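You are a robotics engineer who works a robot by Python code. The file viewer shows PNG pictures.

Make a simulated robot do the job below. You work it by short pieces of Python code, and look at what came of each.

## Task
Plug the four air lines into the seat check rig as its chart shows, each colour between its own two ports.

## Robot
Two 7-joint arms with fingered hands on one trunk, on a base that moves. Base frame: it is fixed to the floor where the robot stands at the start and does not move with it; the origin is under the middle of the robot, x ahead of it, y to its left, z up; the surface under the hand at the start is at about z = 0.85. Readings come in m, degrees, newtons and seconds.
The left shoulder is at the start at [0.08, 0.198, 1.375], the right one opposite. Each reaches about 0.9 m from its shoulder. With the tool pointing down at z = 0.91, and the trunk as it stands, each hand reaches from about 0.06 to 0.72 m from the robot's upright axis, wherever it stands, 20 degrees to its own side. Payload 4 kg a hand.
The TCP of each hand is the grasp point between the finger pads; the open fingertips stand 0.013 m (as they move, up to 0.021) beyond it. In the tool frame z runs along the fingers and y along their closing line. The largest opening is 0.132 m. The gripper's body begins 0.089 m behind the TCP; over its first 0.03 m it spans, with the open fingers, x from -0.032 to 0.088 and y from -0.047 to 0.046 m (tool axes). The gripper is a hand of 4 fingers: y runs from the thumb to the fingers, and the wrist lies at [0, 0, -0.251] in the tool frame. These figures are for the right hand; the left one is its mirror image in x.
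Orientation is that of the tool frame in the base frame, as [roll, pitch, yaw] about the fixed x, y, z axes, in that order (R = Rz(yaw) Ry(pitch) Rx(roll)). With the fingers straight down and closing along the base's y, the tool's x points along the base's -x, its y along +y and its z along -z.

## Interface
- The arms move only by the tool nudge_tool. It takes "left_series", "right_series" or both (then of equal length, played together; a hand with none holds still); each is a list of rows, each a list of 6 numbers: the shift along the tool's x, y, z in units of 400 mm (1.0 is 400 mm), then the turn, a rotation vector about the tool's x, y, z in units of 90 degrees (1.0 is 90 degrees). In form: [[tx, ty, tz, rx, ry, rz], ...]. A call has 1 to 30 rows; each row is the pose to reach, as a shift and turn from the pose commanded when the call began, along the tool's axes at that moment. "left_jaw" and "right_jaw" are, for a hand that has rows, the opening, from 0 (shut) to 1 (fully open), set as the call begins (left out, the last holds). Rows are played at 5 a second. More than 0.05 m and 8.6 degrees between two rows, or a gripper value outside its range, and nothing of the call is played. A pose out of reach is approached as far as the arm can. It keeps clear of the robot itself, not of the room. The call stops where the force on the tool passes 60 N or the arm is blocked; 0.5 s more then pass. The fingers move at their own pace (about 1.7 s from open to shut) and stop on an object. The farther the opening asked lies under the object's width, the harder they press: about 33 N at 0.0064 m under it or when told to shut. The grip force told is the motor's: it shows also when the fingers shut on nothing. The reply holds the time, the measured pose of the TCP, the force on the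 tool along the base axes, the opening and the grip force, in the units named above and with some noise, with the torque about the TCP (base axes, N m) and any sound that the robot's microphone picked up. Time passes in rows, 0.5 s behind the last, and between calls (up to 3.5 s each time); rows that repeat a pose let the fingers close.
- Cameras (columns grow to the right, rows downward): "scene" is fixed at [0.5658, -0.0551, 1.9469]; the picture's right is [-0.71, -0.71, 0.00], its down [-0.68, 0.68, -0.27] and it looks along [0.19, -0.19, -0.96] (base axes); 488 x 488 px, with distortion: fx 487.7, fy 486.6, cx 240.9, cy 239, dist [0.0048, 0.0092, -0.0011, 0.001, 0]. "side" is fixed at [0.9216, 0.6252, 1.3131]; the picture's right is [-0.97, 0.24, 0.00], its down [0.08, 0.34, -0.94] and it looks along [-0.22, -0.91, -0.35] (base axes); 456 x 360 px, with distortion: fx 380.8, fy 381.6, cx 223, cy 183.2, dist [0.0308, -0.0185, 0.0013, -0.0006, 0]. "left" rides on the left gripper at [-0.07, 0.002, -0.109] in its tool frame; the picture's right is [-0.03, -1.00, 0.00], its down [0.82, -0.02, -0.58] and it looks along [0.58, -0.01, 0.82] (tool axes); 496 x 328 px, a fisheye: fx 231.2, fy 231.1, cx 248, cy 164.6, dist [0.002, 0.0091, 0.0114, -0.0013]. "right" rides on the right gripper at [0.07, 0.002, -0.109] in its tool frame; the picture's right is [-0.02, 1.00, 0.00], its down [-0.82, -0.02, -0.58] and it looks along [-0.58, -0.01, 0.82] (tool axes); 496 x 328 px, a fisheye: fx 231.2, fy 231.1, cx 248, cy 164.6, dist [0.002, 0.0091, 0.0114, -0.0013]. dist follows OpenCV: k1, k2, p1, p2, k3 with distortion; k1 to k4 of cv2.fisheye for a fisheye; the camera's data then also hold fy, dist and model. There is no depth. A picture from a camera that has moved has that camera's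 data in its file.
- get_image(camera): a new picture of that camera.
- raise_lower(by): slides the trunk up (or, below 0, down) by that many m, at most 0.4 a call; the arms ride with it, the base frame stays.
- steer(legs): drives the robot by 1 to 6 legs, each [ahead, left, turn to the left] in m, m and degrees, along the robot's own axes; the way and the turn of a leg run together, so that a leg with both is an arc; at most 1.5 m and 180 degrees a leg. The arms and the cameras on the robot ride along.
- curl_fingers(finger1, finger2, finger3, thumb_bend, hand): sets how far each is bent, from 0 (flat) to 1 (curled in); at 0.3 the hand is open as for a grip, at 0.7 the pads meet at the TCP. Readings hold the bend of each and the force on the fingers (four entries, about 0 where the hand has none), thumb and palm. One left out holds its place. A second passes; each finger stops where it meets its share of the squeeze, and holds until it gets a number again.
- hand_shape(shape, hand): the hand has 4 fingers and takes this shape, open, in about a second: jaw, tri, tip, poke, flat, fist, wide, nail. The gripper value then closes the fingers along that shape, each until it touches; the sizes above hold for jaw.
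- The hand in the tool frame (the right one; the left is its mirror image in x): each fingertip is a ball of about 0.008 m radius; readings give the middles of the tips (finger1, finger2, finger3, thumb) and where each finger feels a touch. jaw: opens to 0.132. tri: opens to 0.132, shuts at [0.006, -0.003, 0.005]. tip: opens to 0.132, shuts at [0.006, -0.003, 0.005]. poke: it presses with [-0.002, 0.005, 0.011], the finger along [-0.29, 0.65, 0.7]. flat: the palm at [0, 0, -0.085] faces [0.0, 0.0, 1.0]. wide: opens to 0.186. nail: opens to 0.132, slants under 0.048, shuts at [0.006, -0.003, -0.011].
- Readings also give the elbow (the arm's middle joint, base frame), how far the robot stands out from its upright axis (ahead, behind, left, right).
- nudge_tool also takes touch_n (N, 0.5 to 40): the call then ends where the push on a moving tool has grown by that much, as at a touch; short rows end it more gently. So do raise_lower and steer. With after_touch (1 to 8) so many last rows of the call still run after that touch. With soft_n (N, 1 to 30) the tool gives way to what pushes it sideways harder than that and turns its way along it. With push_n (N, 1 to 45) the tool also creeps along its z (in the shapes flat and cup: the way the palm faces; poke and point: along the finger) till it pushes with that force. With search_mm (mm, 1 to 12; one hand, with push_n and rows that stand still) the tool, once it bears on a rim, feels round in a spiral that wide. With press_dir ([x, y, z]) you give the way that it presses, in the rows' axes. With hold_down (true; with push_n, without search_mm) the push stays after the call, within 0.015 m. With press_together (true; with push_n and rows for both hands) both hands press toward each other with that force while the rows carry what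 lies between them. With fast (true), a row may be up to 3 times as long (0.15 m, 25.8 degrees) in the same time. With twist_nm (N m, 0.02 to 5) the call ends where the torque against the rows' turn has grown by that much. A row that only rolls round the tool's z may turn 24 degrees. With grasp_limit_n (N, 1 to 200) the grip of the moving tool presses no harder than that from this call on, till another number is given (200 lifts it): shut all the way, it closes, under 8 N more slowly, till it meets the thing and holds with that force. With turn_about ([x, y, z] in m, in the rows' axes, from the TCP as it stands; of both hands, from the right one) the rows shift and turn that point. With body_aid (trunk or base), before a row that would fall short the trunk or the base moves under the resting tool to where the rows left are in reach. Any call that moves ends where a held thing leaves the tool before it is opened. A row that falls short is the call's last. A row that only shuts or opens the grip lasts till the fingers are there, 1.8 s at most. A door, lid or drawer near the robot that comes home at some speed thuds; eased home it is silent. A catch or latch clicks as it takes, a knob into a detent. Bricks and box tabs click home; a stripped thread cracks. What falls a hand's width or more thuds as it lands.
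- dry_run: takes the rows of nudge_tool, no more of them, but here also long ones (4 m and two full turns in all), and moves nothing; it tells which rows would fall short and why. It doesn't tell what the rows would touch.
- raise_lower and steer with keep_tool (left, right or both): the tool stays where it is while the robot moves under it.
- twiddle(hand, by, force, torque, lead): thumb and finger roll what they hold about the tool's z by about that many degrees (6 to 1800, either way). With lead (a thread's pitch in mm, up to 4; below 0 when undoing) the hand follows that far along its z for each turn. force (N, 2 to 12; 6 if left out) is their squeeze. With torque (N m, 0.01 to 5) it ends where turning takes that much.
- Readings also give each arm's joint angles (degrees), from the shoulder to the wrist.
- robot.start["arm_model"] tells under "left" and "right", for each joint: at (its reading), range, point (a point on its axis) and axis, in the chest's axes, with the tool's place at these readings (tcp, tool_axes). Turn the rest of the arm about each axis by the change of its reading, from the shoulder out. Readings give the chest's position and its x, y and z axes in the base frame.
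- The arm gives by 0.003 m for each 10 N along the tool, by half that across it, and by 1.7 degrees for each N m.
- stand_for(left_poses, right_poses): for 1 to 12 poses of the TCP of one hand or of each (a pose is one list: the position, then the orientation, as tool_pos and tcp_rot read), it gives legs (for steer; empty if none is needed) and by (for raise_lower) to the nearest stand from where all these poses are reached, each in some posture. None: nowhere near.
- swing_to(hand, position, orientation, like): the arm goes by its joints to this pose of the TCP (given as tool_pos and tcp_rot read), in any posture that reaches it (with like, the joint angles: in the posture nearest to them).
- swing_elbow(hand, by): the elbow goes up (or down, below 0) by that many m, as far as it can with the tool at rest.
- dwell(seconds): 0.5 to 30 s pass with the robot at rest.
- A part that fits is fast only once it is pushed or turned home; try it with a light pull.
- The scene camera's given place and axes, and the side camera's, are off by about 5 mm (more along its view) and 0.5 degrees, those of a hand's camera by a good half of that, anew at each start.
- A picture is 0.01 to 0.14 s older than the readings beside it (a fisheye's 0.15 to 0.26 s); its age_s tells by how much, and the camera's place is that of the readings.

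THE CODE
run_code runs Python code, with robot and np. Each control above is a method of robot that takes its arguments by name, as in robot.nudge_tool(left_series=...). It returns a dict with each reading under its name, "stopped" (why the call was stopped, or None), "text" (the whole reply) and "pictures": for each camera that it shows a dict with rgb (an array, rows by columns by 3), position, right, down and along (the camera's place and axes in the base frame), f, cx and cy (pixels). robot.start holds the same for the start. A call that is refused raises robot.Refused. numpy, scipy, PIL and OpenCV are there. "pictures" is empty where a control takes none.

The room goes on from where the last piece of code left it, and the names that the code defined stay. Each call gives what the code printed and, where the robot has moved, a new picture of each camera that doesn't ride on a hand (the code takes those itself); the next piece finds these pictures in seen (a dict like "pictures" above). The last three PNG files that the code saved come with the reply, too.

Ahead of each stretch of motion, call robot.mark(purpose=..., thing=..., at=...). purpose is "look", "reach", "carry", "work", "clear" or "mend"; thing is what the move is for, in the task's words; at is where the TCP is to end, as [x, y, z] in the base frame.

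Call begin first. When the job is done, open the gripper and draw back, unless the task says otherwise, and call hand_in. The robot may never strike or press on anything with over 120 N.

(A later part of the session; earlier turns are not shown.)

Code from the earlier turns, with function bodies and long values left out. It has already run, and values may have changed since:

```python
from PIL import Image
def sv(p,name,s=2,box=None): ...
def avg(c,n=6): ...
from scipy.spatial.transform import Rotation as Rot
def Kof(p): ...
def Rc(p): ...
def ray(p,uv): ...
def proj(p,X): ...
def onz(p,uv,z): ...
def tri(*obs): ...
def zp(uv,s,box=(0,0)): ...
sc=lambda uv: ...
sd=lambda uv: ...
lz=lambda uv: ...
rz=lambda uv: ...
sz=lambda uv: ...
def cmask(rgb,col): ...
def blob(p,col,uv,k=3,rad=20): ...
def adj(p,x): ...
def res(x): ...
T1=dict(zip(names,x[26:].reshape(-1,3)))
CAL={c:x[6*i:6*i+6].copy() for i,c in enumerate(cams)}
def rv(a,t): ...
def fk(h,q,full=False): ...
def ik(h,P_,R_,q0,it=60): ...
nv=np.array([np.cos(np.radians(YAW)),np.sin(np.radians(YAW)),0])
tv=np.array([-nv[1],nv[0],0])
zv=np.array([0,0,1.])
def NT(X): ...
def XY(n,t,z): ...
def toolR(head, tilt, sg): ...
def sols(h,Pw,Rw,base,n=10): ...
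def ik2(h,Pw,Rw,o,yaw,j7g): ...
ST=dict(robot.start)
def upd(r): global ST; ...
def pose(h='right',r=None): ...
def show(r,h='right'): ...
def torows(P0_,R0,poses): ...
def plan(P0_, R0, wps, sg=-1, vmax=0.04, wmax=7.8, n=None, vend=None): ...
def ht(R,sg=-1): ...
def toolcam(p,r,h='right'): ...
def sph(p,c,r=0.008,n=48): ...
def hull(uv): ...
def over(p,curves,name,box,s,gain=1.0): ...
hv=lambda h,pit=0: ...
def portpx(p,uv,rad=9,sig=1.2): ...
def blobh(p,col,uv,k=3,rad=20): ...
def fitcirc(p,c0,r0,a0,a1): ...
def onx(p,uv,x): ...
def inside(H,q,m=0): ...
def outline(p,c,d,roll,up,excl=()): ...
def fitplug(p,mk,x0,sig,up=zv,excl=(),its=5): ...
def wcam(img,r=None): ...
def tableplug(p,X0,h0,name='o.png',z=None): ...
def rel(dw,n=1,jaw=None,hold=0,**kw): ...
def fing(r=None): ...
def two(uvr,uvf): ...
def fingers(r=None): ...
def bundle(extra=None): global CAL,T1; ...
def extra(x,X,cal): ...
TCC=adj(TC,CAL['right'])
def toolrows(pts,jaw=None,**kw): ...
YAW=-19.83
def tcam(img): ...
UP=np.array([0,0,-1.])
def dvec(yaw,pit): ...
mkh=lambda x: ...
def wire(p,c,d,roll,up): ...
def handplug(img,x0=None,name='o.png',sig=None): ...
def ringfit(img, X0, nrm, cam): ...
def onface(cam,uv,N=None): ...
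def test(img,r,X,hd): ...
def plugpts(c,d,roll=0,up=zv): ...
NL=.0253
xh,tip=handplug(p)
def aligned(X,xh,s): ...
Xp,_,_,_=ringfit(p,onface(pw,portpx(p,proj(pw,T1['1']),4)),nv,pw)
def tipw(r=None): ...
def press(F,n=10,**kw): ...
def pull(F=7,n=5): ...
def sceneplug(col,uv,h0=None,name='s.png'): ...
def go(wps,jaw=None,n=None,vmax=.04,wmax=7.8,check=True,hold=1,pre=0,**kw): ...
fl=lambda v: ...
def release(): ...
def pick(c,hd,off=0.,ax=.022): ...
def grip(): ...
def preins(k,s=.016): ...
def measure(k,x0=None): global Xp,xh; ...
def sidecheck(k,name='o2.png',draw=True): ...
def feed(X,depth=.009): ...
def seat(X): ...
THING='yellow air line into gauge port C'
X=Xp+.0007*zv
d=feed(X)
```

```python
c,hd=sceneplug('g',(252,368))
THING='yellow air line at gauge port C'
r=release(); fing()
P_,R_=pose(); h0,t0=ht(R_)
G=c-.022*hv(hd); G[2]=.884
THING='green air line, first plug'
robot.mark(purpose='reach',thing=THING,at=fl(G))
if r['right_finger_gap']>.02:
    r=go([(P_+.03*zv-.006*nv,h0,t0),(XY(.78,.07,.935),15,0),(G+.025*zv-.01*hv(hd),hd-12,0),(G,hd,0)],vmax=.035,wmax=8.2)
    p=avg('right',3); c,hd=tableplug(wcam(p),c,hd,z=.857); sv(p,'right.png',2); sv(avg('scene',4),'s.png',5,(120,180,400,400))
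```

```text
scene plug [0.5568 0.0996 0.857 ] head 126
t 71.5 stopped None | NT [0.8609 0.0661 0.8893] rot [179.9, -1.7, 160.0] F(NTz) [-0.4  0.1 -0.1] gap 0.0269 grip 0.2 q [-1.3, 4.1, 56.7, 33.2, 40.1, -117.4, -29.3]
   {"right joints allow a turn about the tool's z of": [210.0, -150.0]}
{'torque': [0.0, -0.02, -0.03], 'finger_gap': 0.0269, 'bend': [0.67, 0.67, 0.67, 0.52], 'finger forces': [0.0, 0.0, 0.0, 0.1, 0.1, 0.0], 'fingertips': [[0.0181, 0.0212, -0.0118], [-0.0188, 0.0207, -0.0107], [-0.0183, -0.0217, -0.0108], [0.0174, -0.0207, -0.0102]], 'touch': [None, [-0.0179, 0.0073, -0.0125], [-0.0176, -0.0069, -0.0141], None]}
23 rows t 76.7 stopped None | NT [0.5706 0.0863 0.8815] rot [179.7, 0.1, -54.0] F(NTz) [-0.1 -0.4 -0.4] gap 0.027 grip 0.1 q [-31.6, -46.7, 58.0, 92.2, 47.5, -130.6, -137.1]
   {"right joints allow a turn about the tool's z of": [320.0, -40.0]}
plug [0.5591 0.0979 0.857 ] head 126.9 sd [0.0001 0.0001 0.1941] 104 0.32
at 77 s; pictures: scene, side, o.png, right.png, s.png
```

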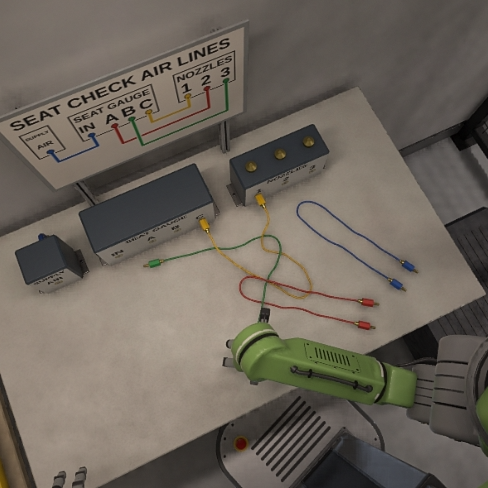

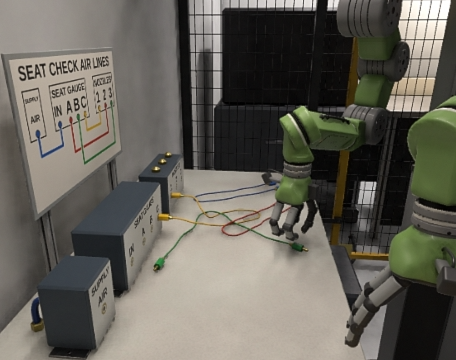

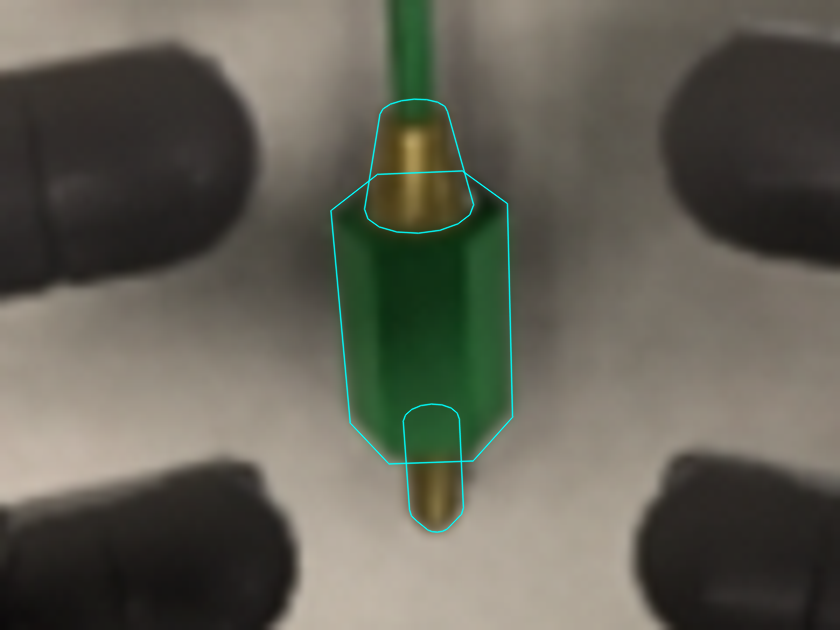

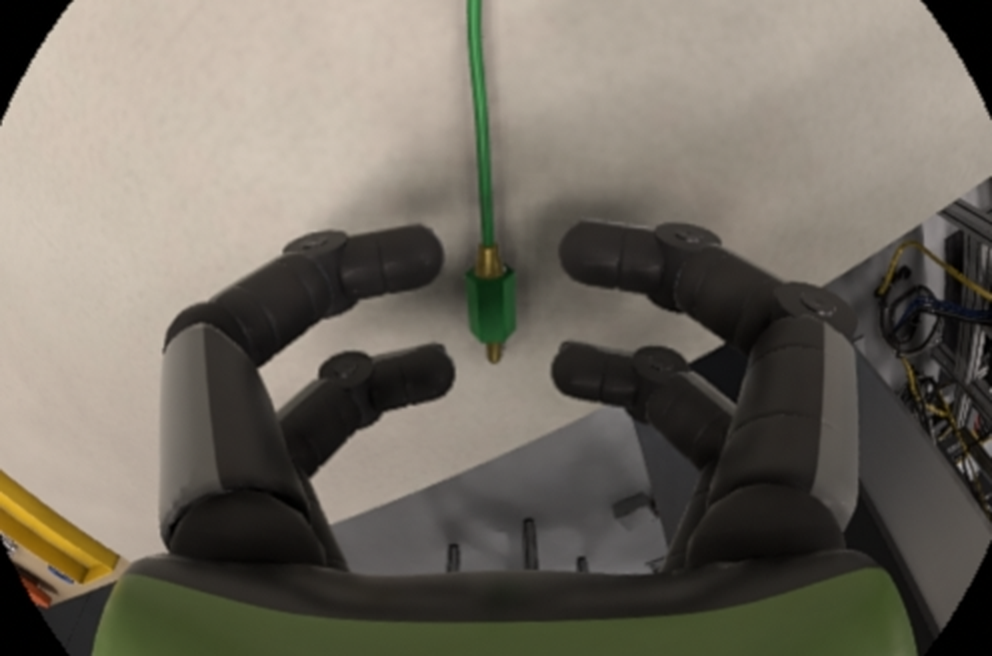

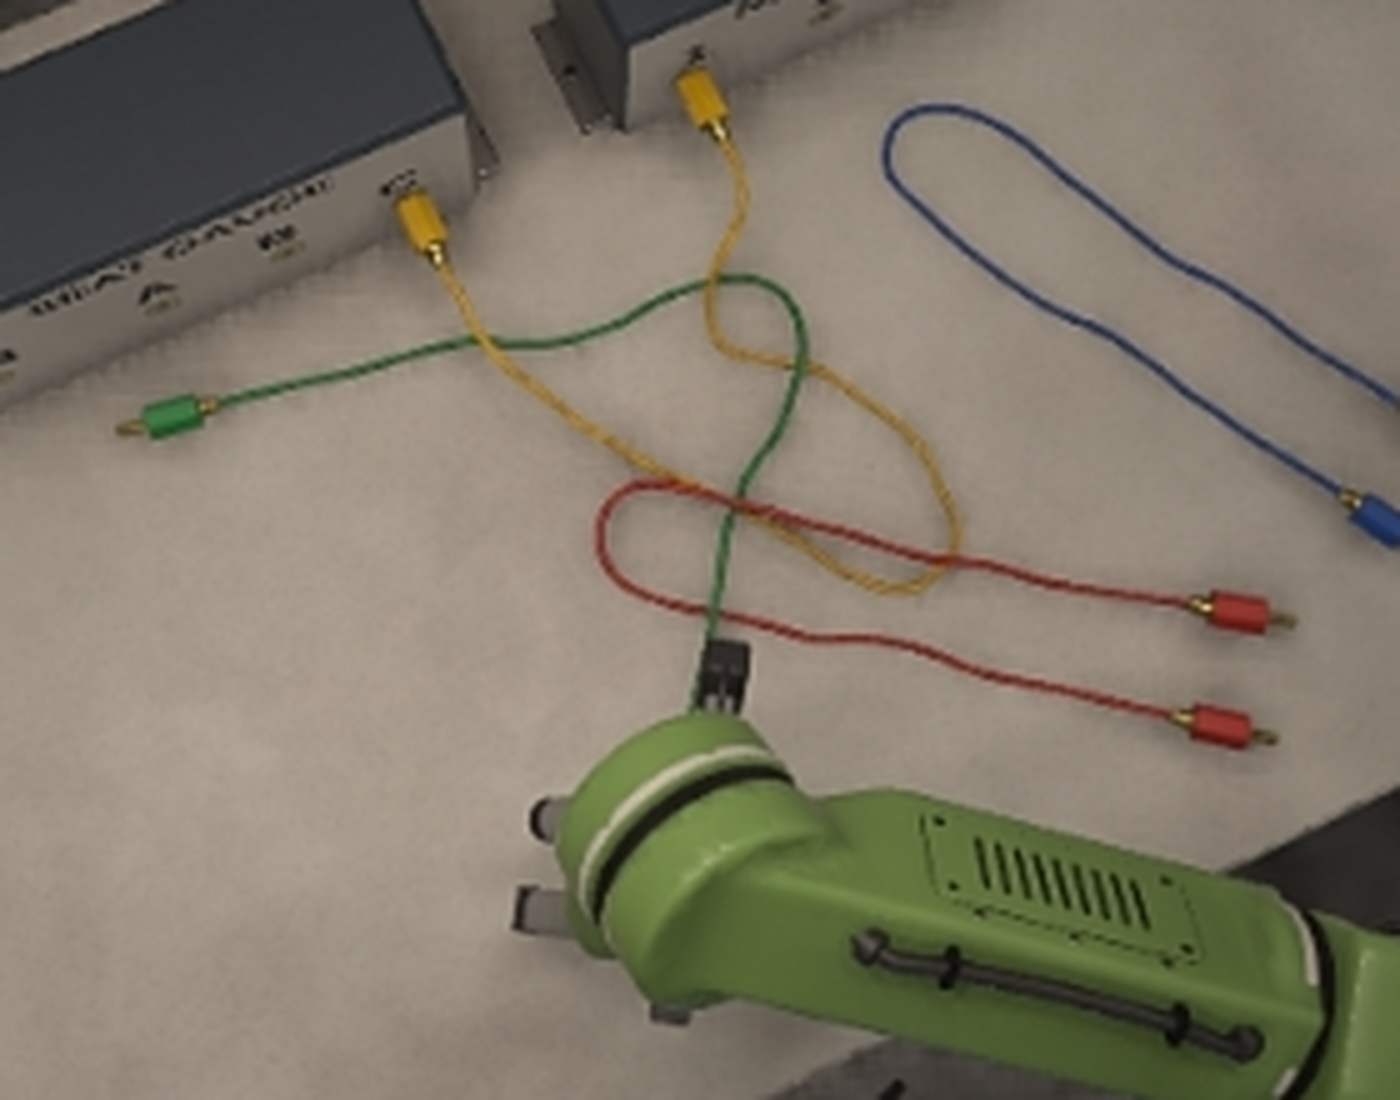

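```python
r=pick(c,hd)
if r['right_tool_pos'][2]<.8485: p=grip()
else: p=avg('right',3); sv(p,'right.png',5,(130,90,370,270))
```

```text
5 rows t 78.0 stopped None | NT [0.5773 0.0867 0.85  ] rot [-180.0, 0.3, -53.2] F(NTz) [-0.2 -0.2 -0.3] gap 0.027 grip 0.0 q [-30.4, -42.9, 51.7, 90.5, 42.9, -123.2, -143.7]
   {"right joints allow a turn about the tool's z of": [320.0, -30.0]}
t 78.9 stopped None | NT [0.5777 0.0865 0.8478] rot [-179.9, 0.2, -53.2] F(NTz) [ 0.6 -0.1  1.6] gap 0.0269 grip 0.0 q [-30.5, -42.7, 51.2, 90.4, 42.5, -122.5, -144.0]
   {"right joints allow a turn about the tool's z of": [320.0, -30.0]}
{'torque': [-0.01, -0.03, 0.0], 'finger_gap': 0.0269, 'bend': [0.67, 0.67, 0.67, 0.52], 'finger forces': [0.0, 0.2, 0.4, 0.0, 0.9, 0.0], 'fingertips': [[0.0181, 0.0212, -0.0118], [-0.0188, 0.0207, -0.0107], [-0.0183, -0.0217, -0.0108], [0.0183, -0.0205, -0.0109]], 'touch': [None, None, [-0.017, -0.0157, -0.0036], [0.0199, -0.0194, -0.0026]]}
t 80.4 stopped None | NT [0.5779 0.0869 0.8481] rot [-179.9, 0.0, -53.2] F(NTz) [-0.   0.7  5.1] gap 0.0068 grip 2.0 q [-30.6, -42.6, 51.2, 90.3, 42.4, -122.5, -143.9]
   {"right joints allow a turn about the tool's z of": [320.0, -30.0]}
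{'torque': [-0.1, -0.02, 0.05], 'finger_gap': 0.0068, 'bend': [0.75, 0.71, 0.71, 0.6], 'finger forces': [2.9, 0.1, 0.2, 0.1, 2.5, 0.1], 'fingertips': [[0.018, 0.0059, -0.0092], [-0.0174, 0.0154, -0.0115], [-0.0178, -0.0153, -0.0112], [0.0185, -0.0103, -0.0099]], 'touch': [[0.0183, 0.0053, -0.0024], None, None, [0.0202, -0.0069, -0.0028]]}
t 81.8 stopped None | NT [0.5763 0.0858 0.8482] rot [-179.8, 0.1, -53.2] F(NTz) [-0.1 -0.6  4.2] gap 0.0026 grip 27.3 q [-30.4, -42.7, 51.3, 90.5, 42.5, -122.5, -144.0]
   {"right joints allow a turn about the tool's z of": [320.0, -30.0]}
{'torque': [0.07, 0.05, 0.03], 'finger_gap': 0.0026, 'bend': [0.77, 0.73, 0.73, 0.86], 'finger forces': [0.0, 24.8, 23.3, 0.0, 0.0, 0.0], 'fingertips': [[0.0181, 0.001, -0.0122], [-0.0173, 0.0126, -0.0128], [-0.0178, -0.0126, -0.0125], [0.0189, -0.0076, -0.012]], 'touch': [None, [-0.0199, 0.0075, -0.0094], [-0.0173, -0.0082, -0.0088], None]}
at 82 s; pictures: scene, side, right.png
```

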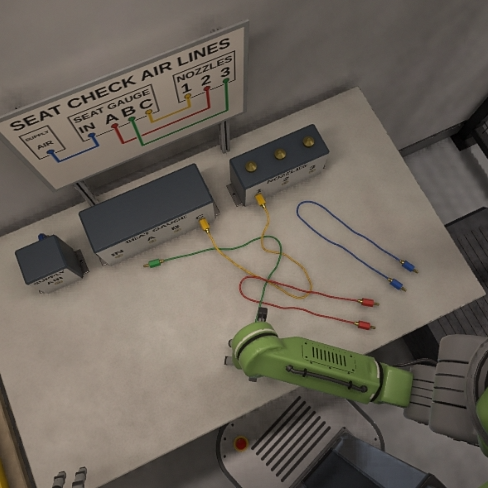

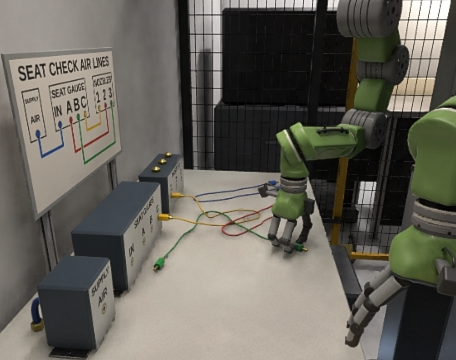

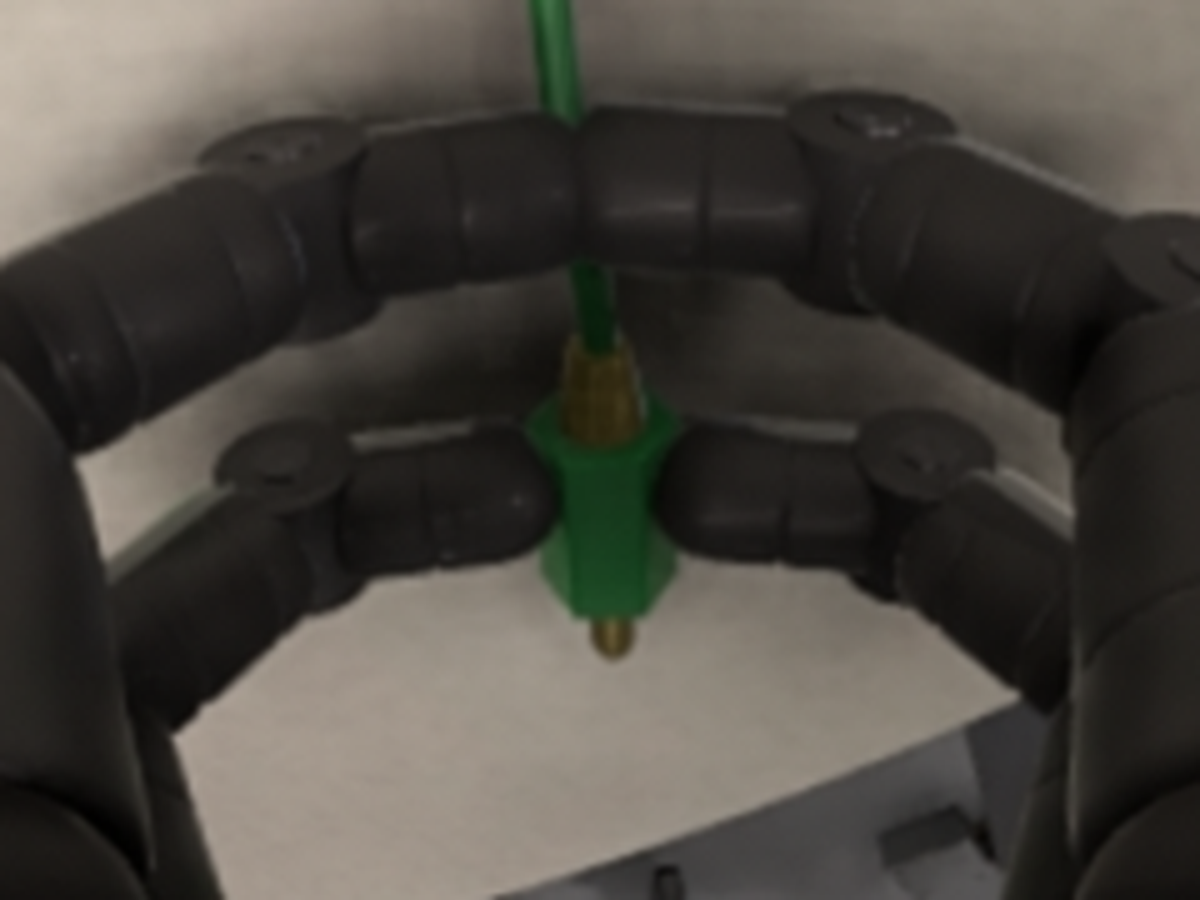

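```python
robot.mark(purpose='carry',thing='green air line to nozzle port 3',at=fl(preins('3')))
r=toolrows([(0,0,-.004),(0,0,-.011),(0,0,-.018)]); fing()
p=avg('right',3); sv(p,'right.png',5,(130,90,370,270))
```

```text
t 83.7 stopped None | NT [0.5781 0.086  0.864 ] rot [-179.9, 0.0, -53.2] F(NTz) [-0.2 -0.2  0.9] gap 0.002 grip 32.8 q [-30.6, -44.2, 54.2, 91.3, 44.6, -126.2, -141.7]
   {"right joints allow a turn about the tool's z of": [320.0, -30.0]}
{'torque': [0.01, -0.04, 0.01], 'finger_gap': 0.002, 'bend': [0.77, 0.73, 0.73, 0.85], 'finger forces': [0.0, 30.1, 30.2, 0.0, 0.0, 0.0], 'fingertips': [[0.0183, 0.0032, -0.012], [-0.0177, 0.0123, -0.0121], [-0.018, -0.0124, -0.0126], [0.0191, -0.0067, -0.0107]], 'touch': [None, [-0.019, 0.0074, -0.0084], [-0.0168, -0.0073, -0.0081], None]}
at 84 s; pictures: scene, side, right.png
```

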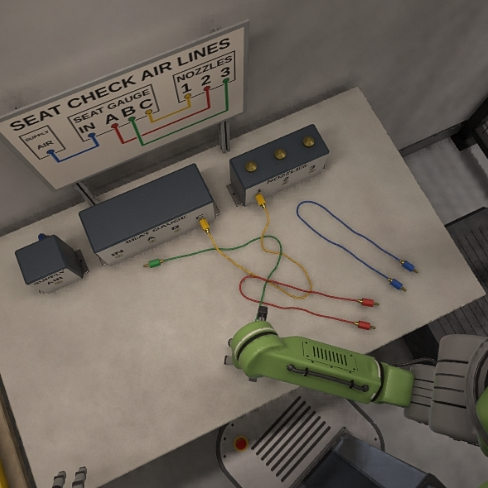

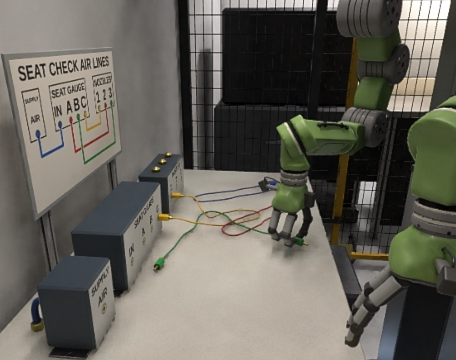

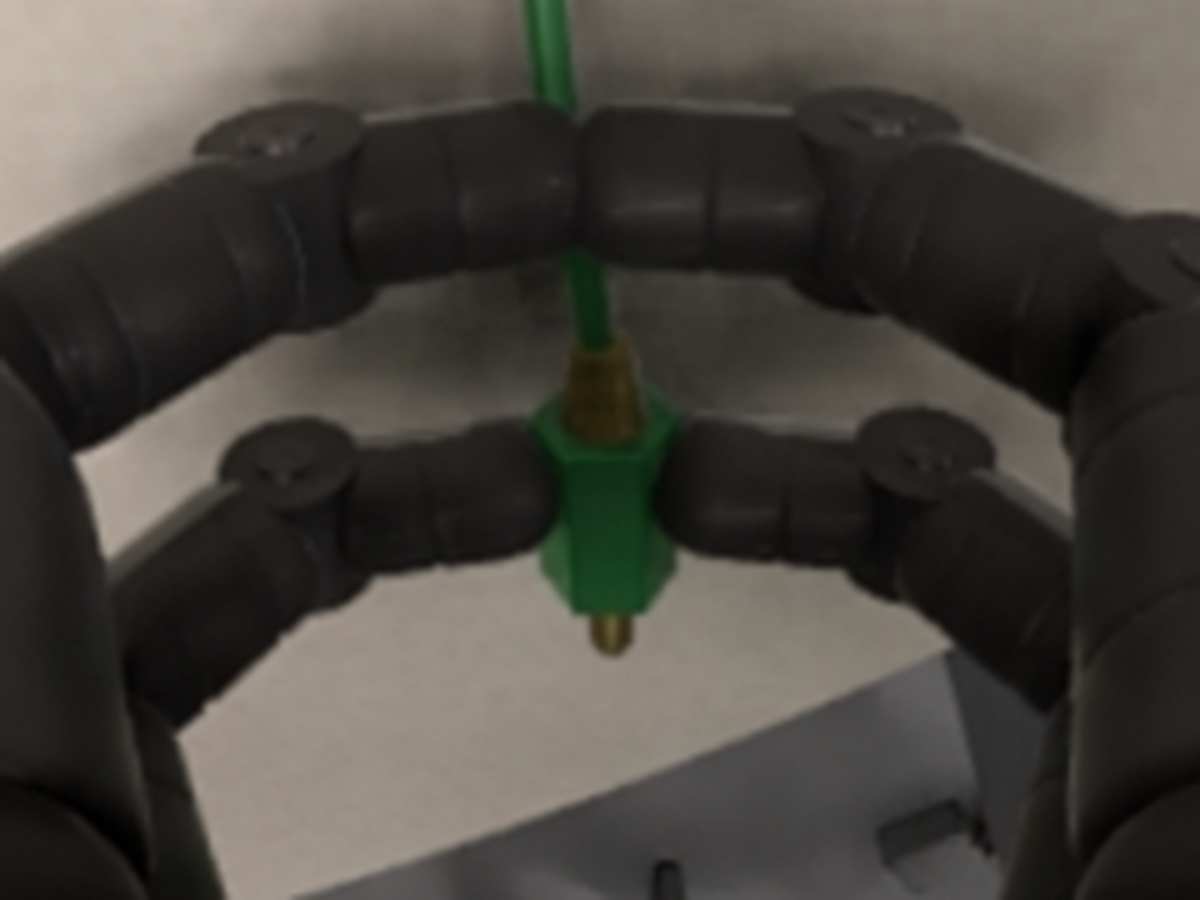

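```python
def mid():
    t=ST['right_touch']
    return (np.array(t[1])+np.array(t[2]))/2 if t[1] is not None and t[2] is not None else np.array(ST['right_fingertips'])[1:3].mean(0)
def preins(k,s=.016):
    tp=mid(); return T1[k]-(.047+s)*nv+tp[2]*zv-np.array(ST['right_fingertips'])[1:3,1].mean()*tv
def measure(k):
    global xh,Xp
    p=avg('right',3); pw=wcam(p); best=None
    tp=np.array(ST['right_fingertips']); m=mid(); ex=[hull(sph(TCC,t,.008)) for t in tp[1:3]]
    for roll in (0,20,40):
        x,sd_,n,e=fitplug(tcam(p),mkh,np.array([-.0215,tp[1:3,1].mean(),m[2],0,0,roll]),np.array([.003,.002,.0005,6,8,15]),up=UP,excl=ex,its=6)
        if best is None or e/np.sqrt(n)<best[3]/np.sqrt(best[2]): best=(x,sd_,n,e)
    xh=best[0]; print('in hand',xh,best[2],round(best[3],2),'touch mid',m)
    Xp,R0,n,e=ringfit(p,onface(pw,portpx(p,proj(pw,T1[k]),5)),nv,pw); X2=pw['position']+(Xp-pw['position'])*.00897/R0
    print('port',k,NT(Xp),'by ring size',NT(X2),'R',round(R0,5),n,round(e,2),'tip',tipw()); Xp=(Xp+X2)/2
    over(p,wire(tcam(p),*mkh(xh),UP)+[proj(pw,Xp)],'o.png',(200,145,310,275),7,1.8); sv(p,'right.png',2); sidecheck(k); return p
P_,R_=pose(); h0=ht(R_)[0]; E=preins('3')
robot.mark(purpose='carry',thing='green air line to nozzle port 3',at=fl(E))
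r=go([(XY(.59,.06,.905),h0-15,0),(XY(.68,-.10,.925),45,0),(E-.04*nv+.01*zv,-10,0),(E,YAW,0)],vmax=.03,wmax=8,hold=2); fing()
p=measure('3')
```

```text
23 rows t 86.7 stopped stopped in row 10 (right hand): the arm was blocked (hand on something outside); the commanded pose is now the measured one | NT [ 0.6427 -0.0405  0.9239] rot [179.8, 0.2, -110.8] F(NTz) [-0.2 -0.1 -0.3] gap 0.002 grip 33.1 q [3.2, -56.1, 69.7, 92.7, 50.7, -135.1, -112.0]
   {"right joints allow a turn about the tool's z of": [290.0, -80.0], 'stops so far': 1, 'stopped in row 10 (right hand)': 'the arm was blocked (hand on something outside); the commanded pose is now the measured one'}
{'torque': [-0.01, 0.03, 0.02], 'finger_gap': 0.002, 'bend': [0.77, 0.73, 0.73, 0.85], 'finger forces': [0.0, 30.3, 30.6, 0.0, 0.0, 0.0], 'fingertips': [[0.0183, 0.0032, -0.012], [-0.0177, 0.0123, -0.0121], [-0.0181, -0.0117, -0.0123], [0.0191, -0.0067, -0.0107]], 'touch': [None, [-0.0192, 0.0067, -0.0077], [-0.0173, -0.0085, -0.0076], None]}
in hand [-0.0229  0.     -0.0066  0.3941  0.7879  0.5293] 60 0.2 touch mid [-0.0182 -0.0009 -0.0077]
Traceback (most recent call last):
  File "code51", line 21, in <module>
    p=measure('3')
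  File "code51", line 15, in measure
    Xp,R0,n,e=ringfit(p,onface(pw,portpx(p,proj(pw,T1[k]),5)),nv,pw); X2=pw['position']+(Xp-pw['position'])*.00897/R0
                        ~~~~~~^^^^^^^^^^^^^^^^^^^^^^^^^^^^^^^
  File "code34", line 36, in onface
    o,d=ray(cam,uv); return o+d*((FN if N is None else N)-o@nv)/(d@nv)
        ~~~^^^^^^^^
  File "code3", line 10, in ray
    a=np.array(uv,float).reshape(1,1,2)
ValueError: cannot reshape array of size 1 into shape (1,1,2)
at 87 s; pictures: scene, side
```

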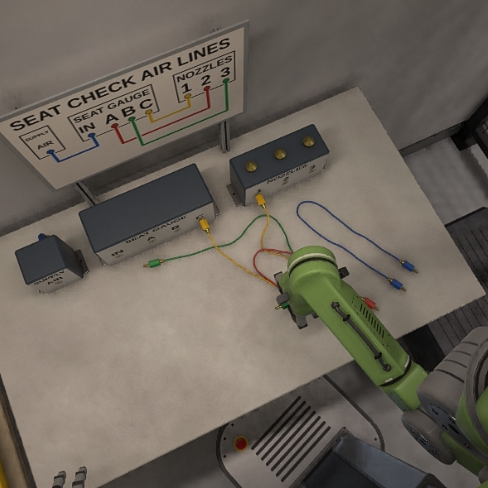

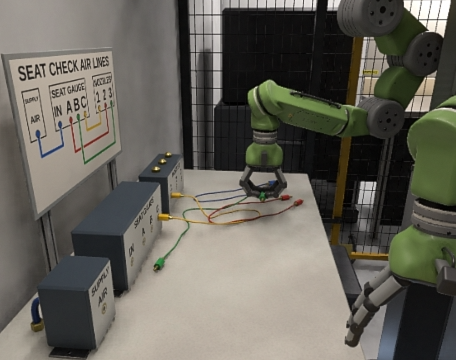

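```python
print(ST['text']); p=avg('right',3); sv(p,'right.png',2.5); sv(avg('side',4),'side_z.png',7,(150,120,340,270)); sv(avg('scene',4),'s.png',5,(120,180,400,400))
```

```text
t: 86.7
left_tool_pos: [0.5994, 0.3208, 0.9643]
left_tcp_rot: [-179.8, 8.0, -124.9]
left_ft_force: [-0.3, -0.2, 0.3]
left_torque: [-0.01, -0.01, 0.0]
left_finger_gap: 0.1319
left_grasp_force: 0.0
left_shape: jaw
left_bend: [0.3, 0.3, 0.3, 0.3]
left_finger forces: [0.1, 0.0, 0.0, 0.0, 0.1, 0.0]
left_fingertips: [[-0.0177, 0.0741, 0.0043], [0.0179, 0.0742, 0.0051], [0.018, -0.0741, 0.0057], [-0.018, -0.0747, 0.0051]]
left_joint angles: [32.3, -32.7, 48.3, 107.3, 110.7, 155.0, -134.8]
left_elbow: [0.3435, 0.1472, 1.0764]
right_tool_pos: [0.5907, -0.2565, 0.9239]
right_tcp_rot: [179.8, 0.2, -110.8]
right_ft_force: [-0.2, 0.0, -0.3]
right_torque: [-0.01, 0.03, 0.02]
right_finger_gap: 0.002
right_grasp_force: 33.1
right_shape: nail
right_bend: [0.77, 0.73, 0.73, 0.85]
right_finger forces: [0.0, 30.3, 30.6, 0.0, 0.0, 0.0]
right_fingertips: [[0.0183, 0.0032, -0.012], [-0.0177, 0.0123, -0.0121], [-0.0181, -0.0117, -0.0123], [0.0191, -0.0067, -0.0107]]
right_touch: [-, [-0.0192, 0.0067, -0.0077], [-0.0173, -0.0085, -0.0076], -]
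right_joint angles: [3.2, -56.1, 69.7, 92.7, 50.7, -135.1, -112.0]
right_elbow: [0.286, -0.2423, 1.1228]
right joints allow a turn about the tool's z of: [290.0, -80.0]
trunk travel left (down, up): [-0.781, 0.059]
robot x, y, heading: [0.2704, -0.046, -0.1]
stands out: [0.409, 0.275, 0.438, 0.301]
chest position: [0.2737, -0.0466, 1.3719]
chest axes: [[1.0, -0.0017, -0.0004], [0.0017, 1.0, -0.0003], [0.0004, 0.0003, 1.0]]
stops so far: 1
stopped in row 10 (right hand): the arm was blocked (hand on something outside); the commanded pose is now the measured one
at 87 s; pictures: right.png, side_z.png, s.png
```

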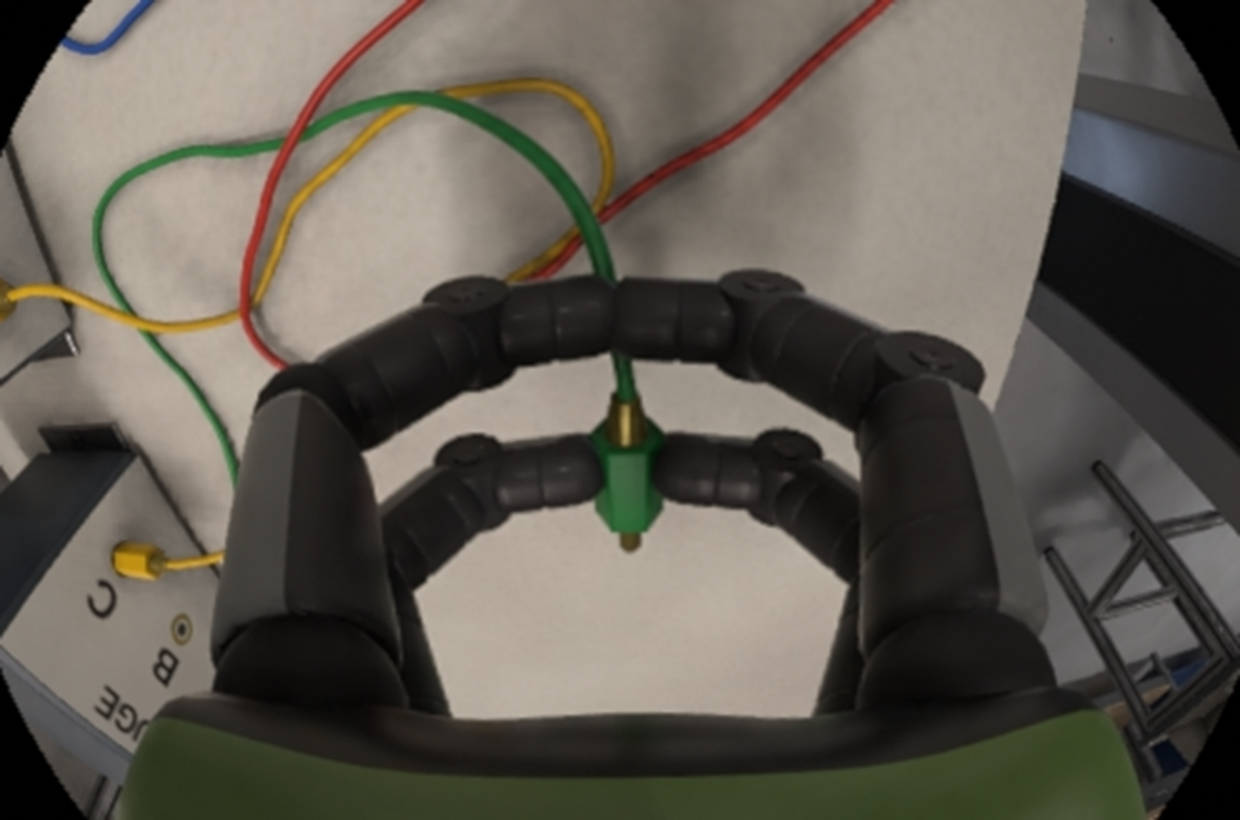

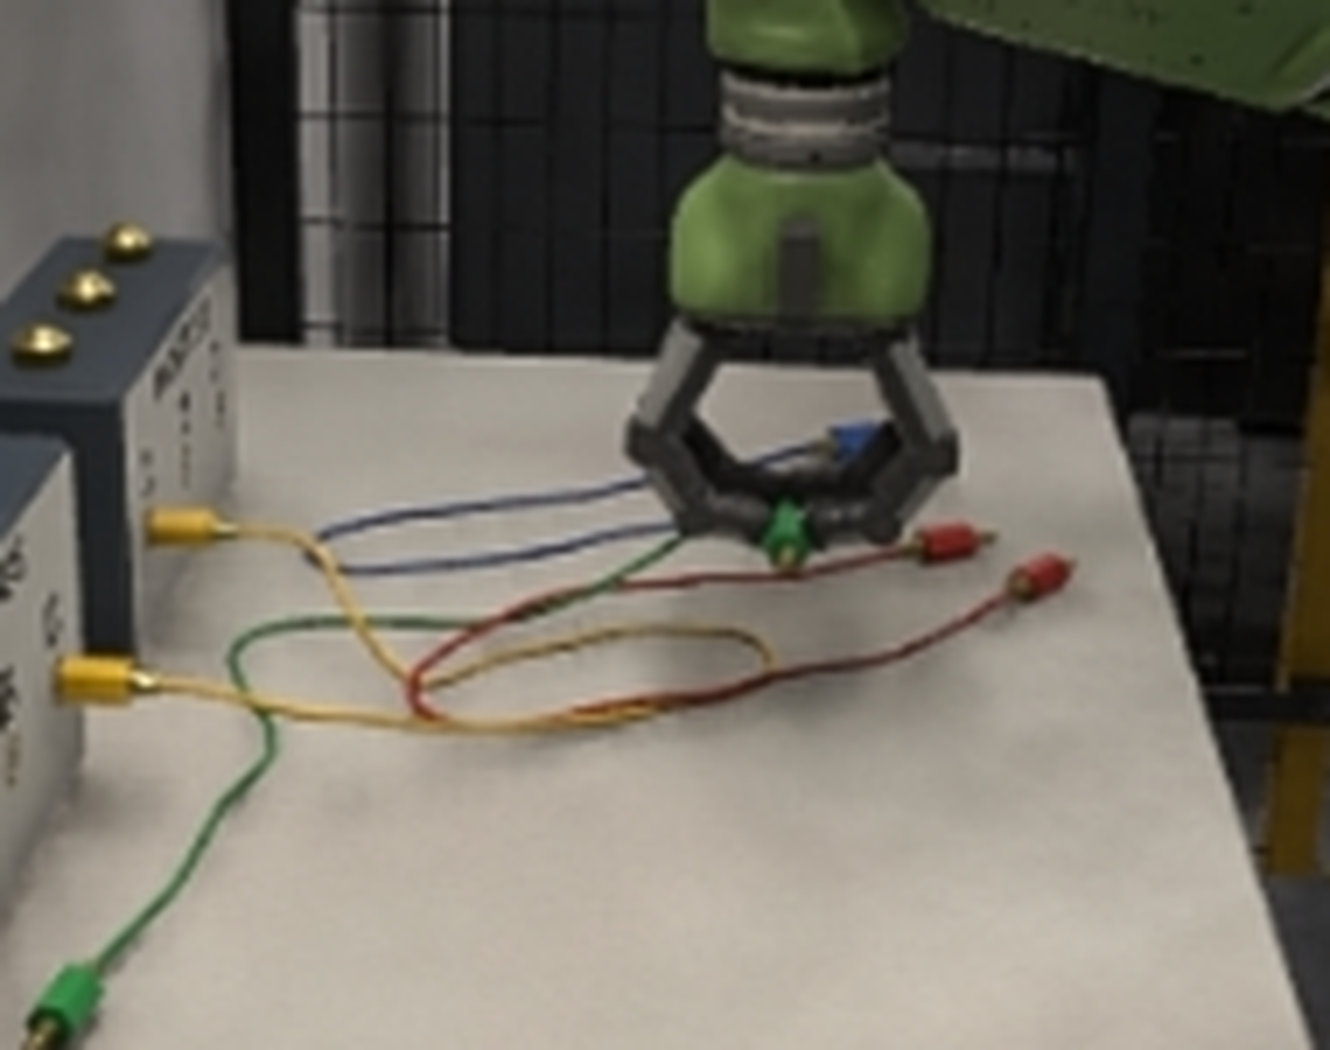

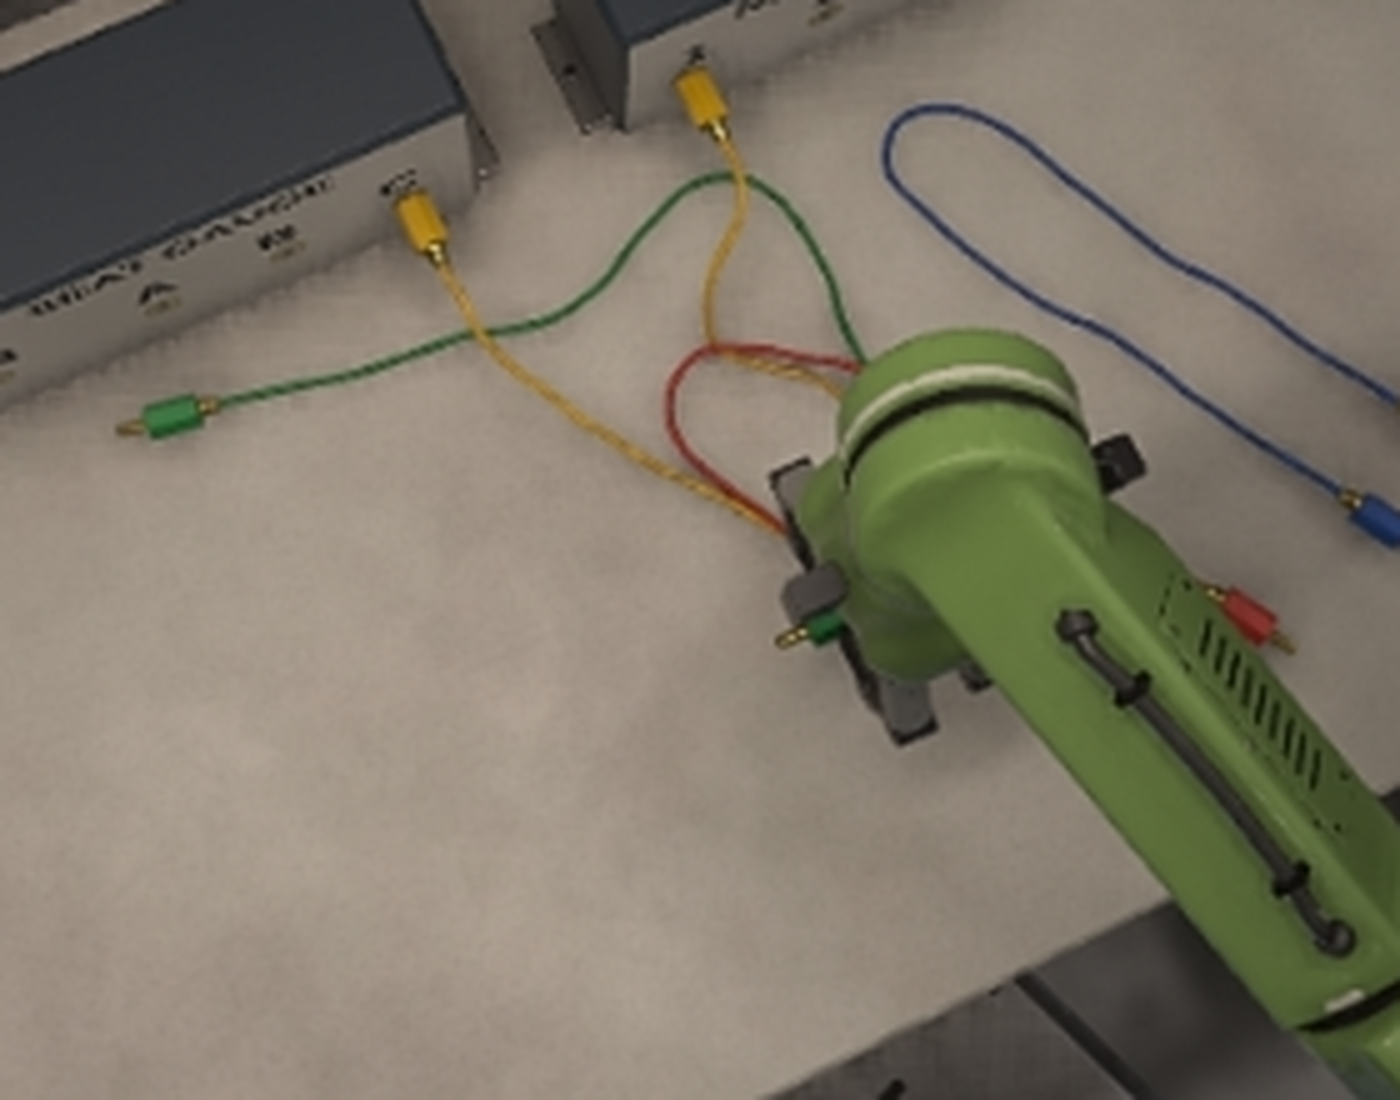

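```python
E=preins('3')
robot.mark(purpose='carry',thing='green air line to nozzle port 3',at=fl(E))
r=go([(XY(.71,-.135,.925),25,0),(E-.04*nv+.008*zv,-10,0),(E,YAW,0)],vmax=.022,wmax=6.5,hold=2); fing()
if not r['stopped']: p=measure('3')
```

```text
19 rows t 88.3 stopped stopped in row 3 (right hand): the arm was blocked (hand on something outside); the commanded pose is now the measured one | NT [ 0.6457 -0.0479  0.9219] rot [179.7, 0.1, -113.9] F(NTz) [-0.3 -0.3  0.8] gap 0.002 grip 32.9 q [5.1, -55.1, 69.3, 93.0, 52.0, -137.0, -109.3]
   {"right joints allow a turn about the tool's z of": [290.0, -80.0], 'stops so far': 2, 'stopped in row 3 (right hand)': 'the arm was blocked (hand on something outside); the commanded pose is now the measured one'}
{'torque': [-0.03, 0.02, -0.01], 'finger_gap': 0.002, 'bend': [0.77, 0.73, 0.73, 0.85], 'finger forces': [0.0, 30.5, 30.5, 0.0, 0.0, 0.1], 'fingertips': [[0.0183, 0.0032, -0.012], [-0.0177, 0.0123, -0.0121], [-0.0181, -0.0117, -0.0123], [0.0191, -0.0067, -0.0107]], 'touch': [None, [-0.0189, 0.0067, -0.008], [-0.0167, -0.0083, -0.0082], None]}
at 88 s; pictures: scene, side
```

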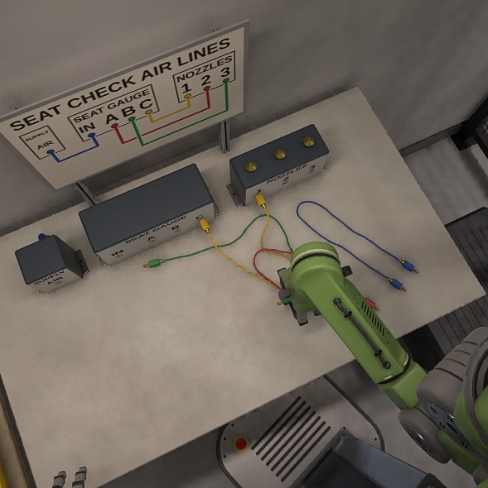

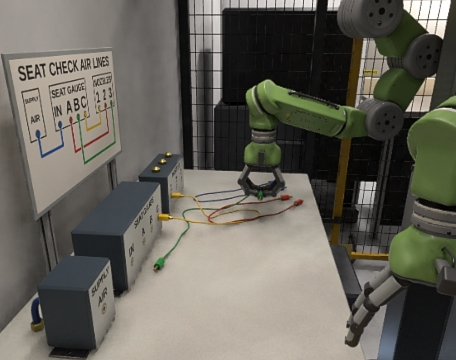

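```python
print(ST['text'].split('right_joint angles')[1])
q=ST['right_joint angles']; a,b,c_,ax=fk('right',q,True); print(c_)
sv(avg('scene',4),'s.png',6,(300,300,488,488)); sv(avg('side',4),'side_z.png',5,(280,0,456,220)); sv(avg('left',3),'left.png',2)
```

```text
: [5.1, -55.1, 69.3, 93.0, 52.0, -137.0, -109.3]
right_elbow: [0.2919, -0.2408, 1.1209]
right joints allow a turn about the tool's z of: [290.0, -80.0]
trunk travel left (down, up): [-0.778, 0.062]
robot x, y, heading: [0.2704, -0.046, -0.1]
stands out: [0.409, 0.275, 0.438, 0.308]
chest position: [0.2737, -0.0469, 1.3692]
chest axes: [[1.0, -0.0017, -0.0005], [0.0017, 1.0, -0.0003], [0.0005, 0.0003, 1.0]]
stops so far: 2
stopped in row 3 (right hand): the arm was blocked (hand on something outside); the commanded pose is now the measured one
[[ 0.0772 -0.196   0.1005]
 [ 0.0774 -0.1961  0.0005]
 [-0.0596 -0.184  -0.0959]
 [ 0.0165 -0.1909 -0.2497]
 [ 0.12   -0.2001 -0.255 ]
 [ 0.3173 -0.2176 -0.1933]
 [ 0.3173 -0.2174 -0.2633]]
at 88 s; pictures: s.png, side_z.png, left.png
```

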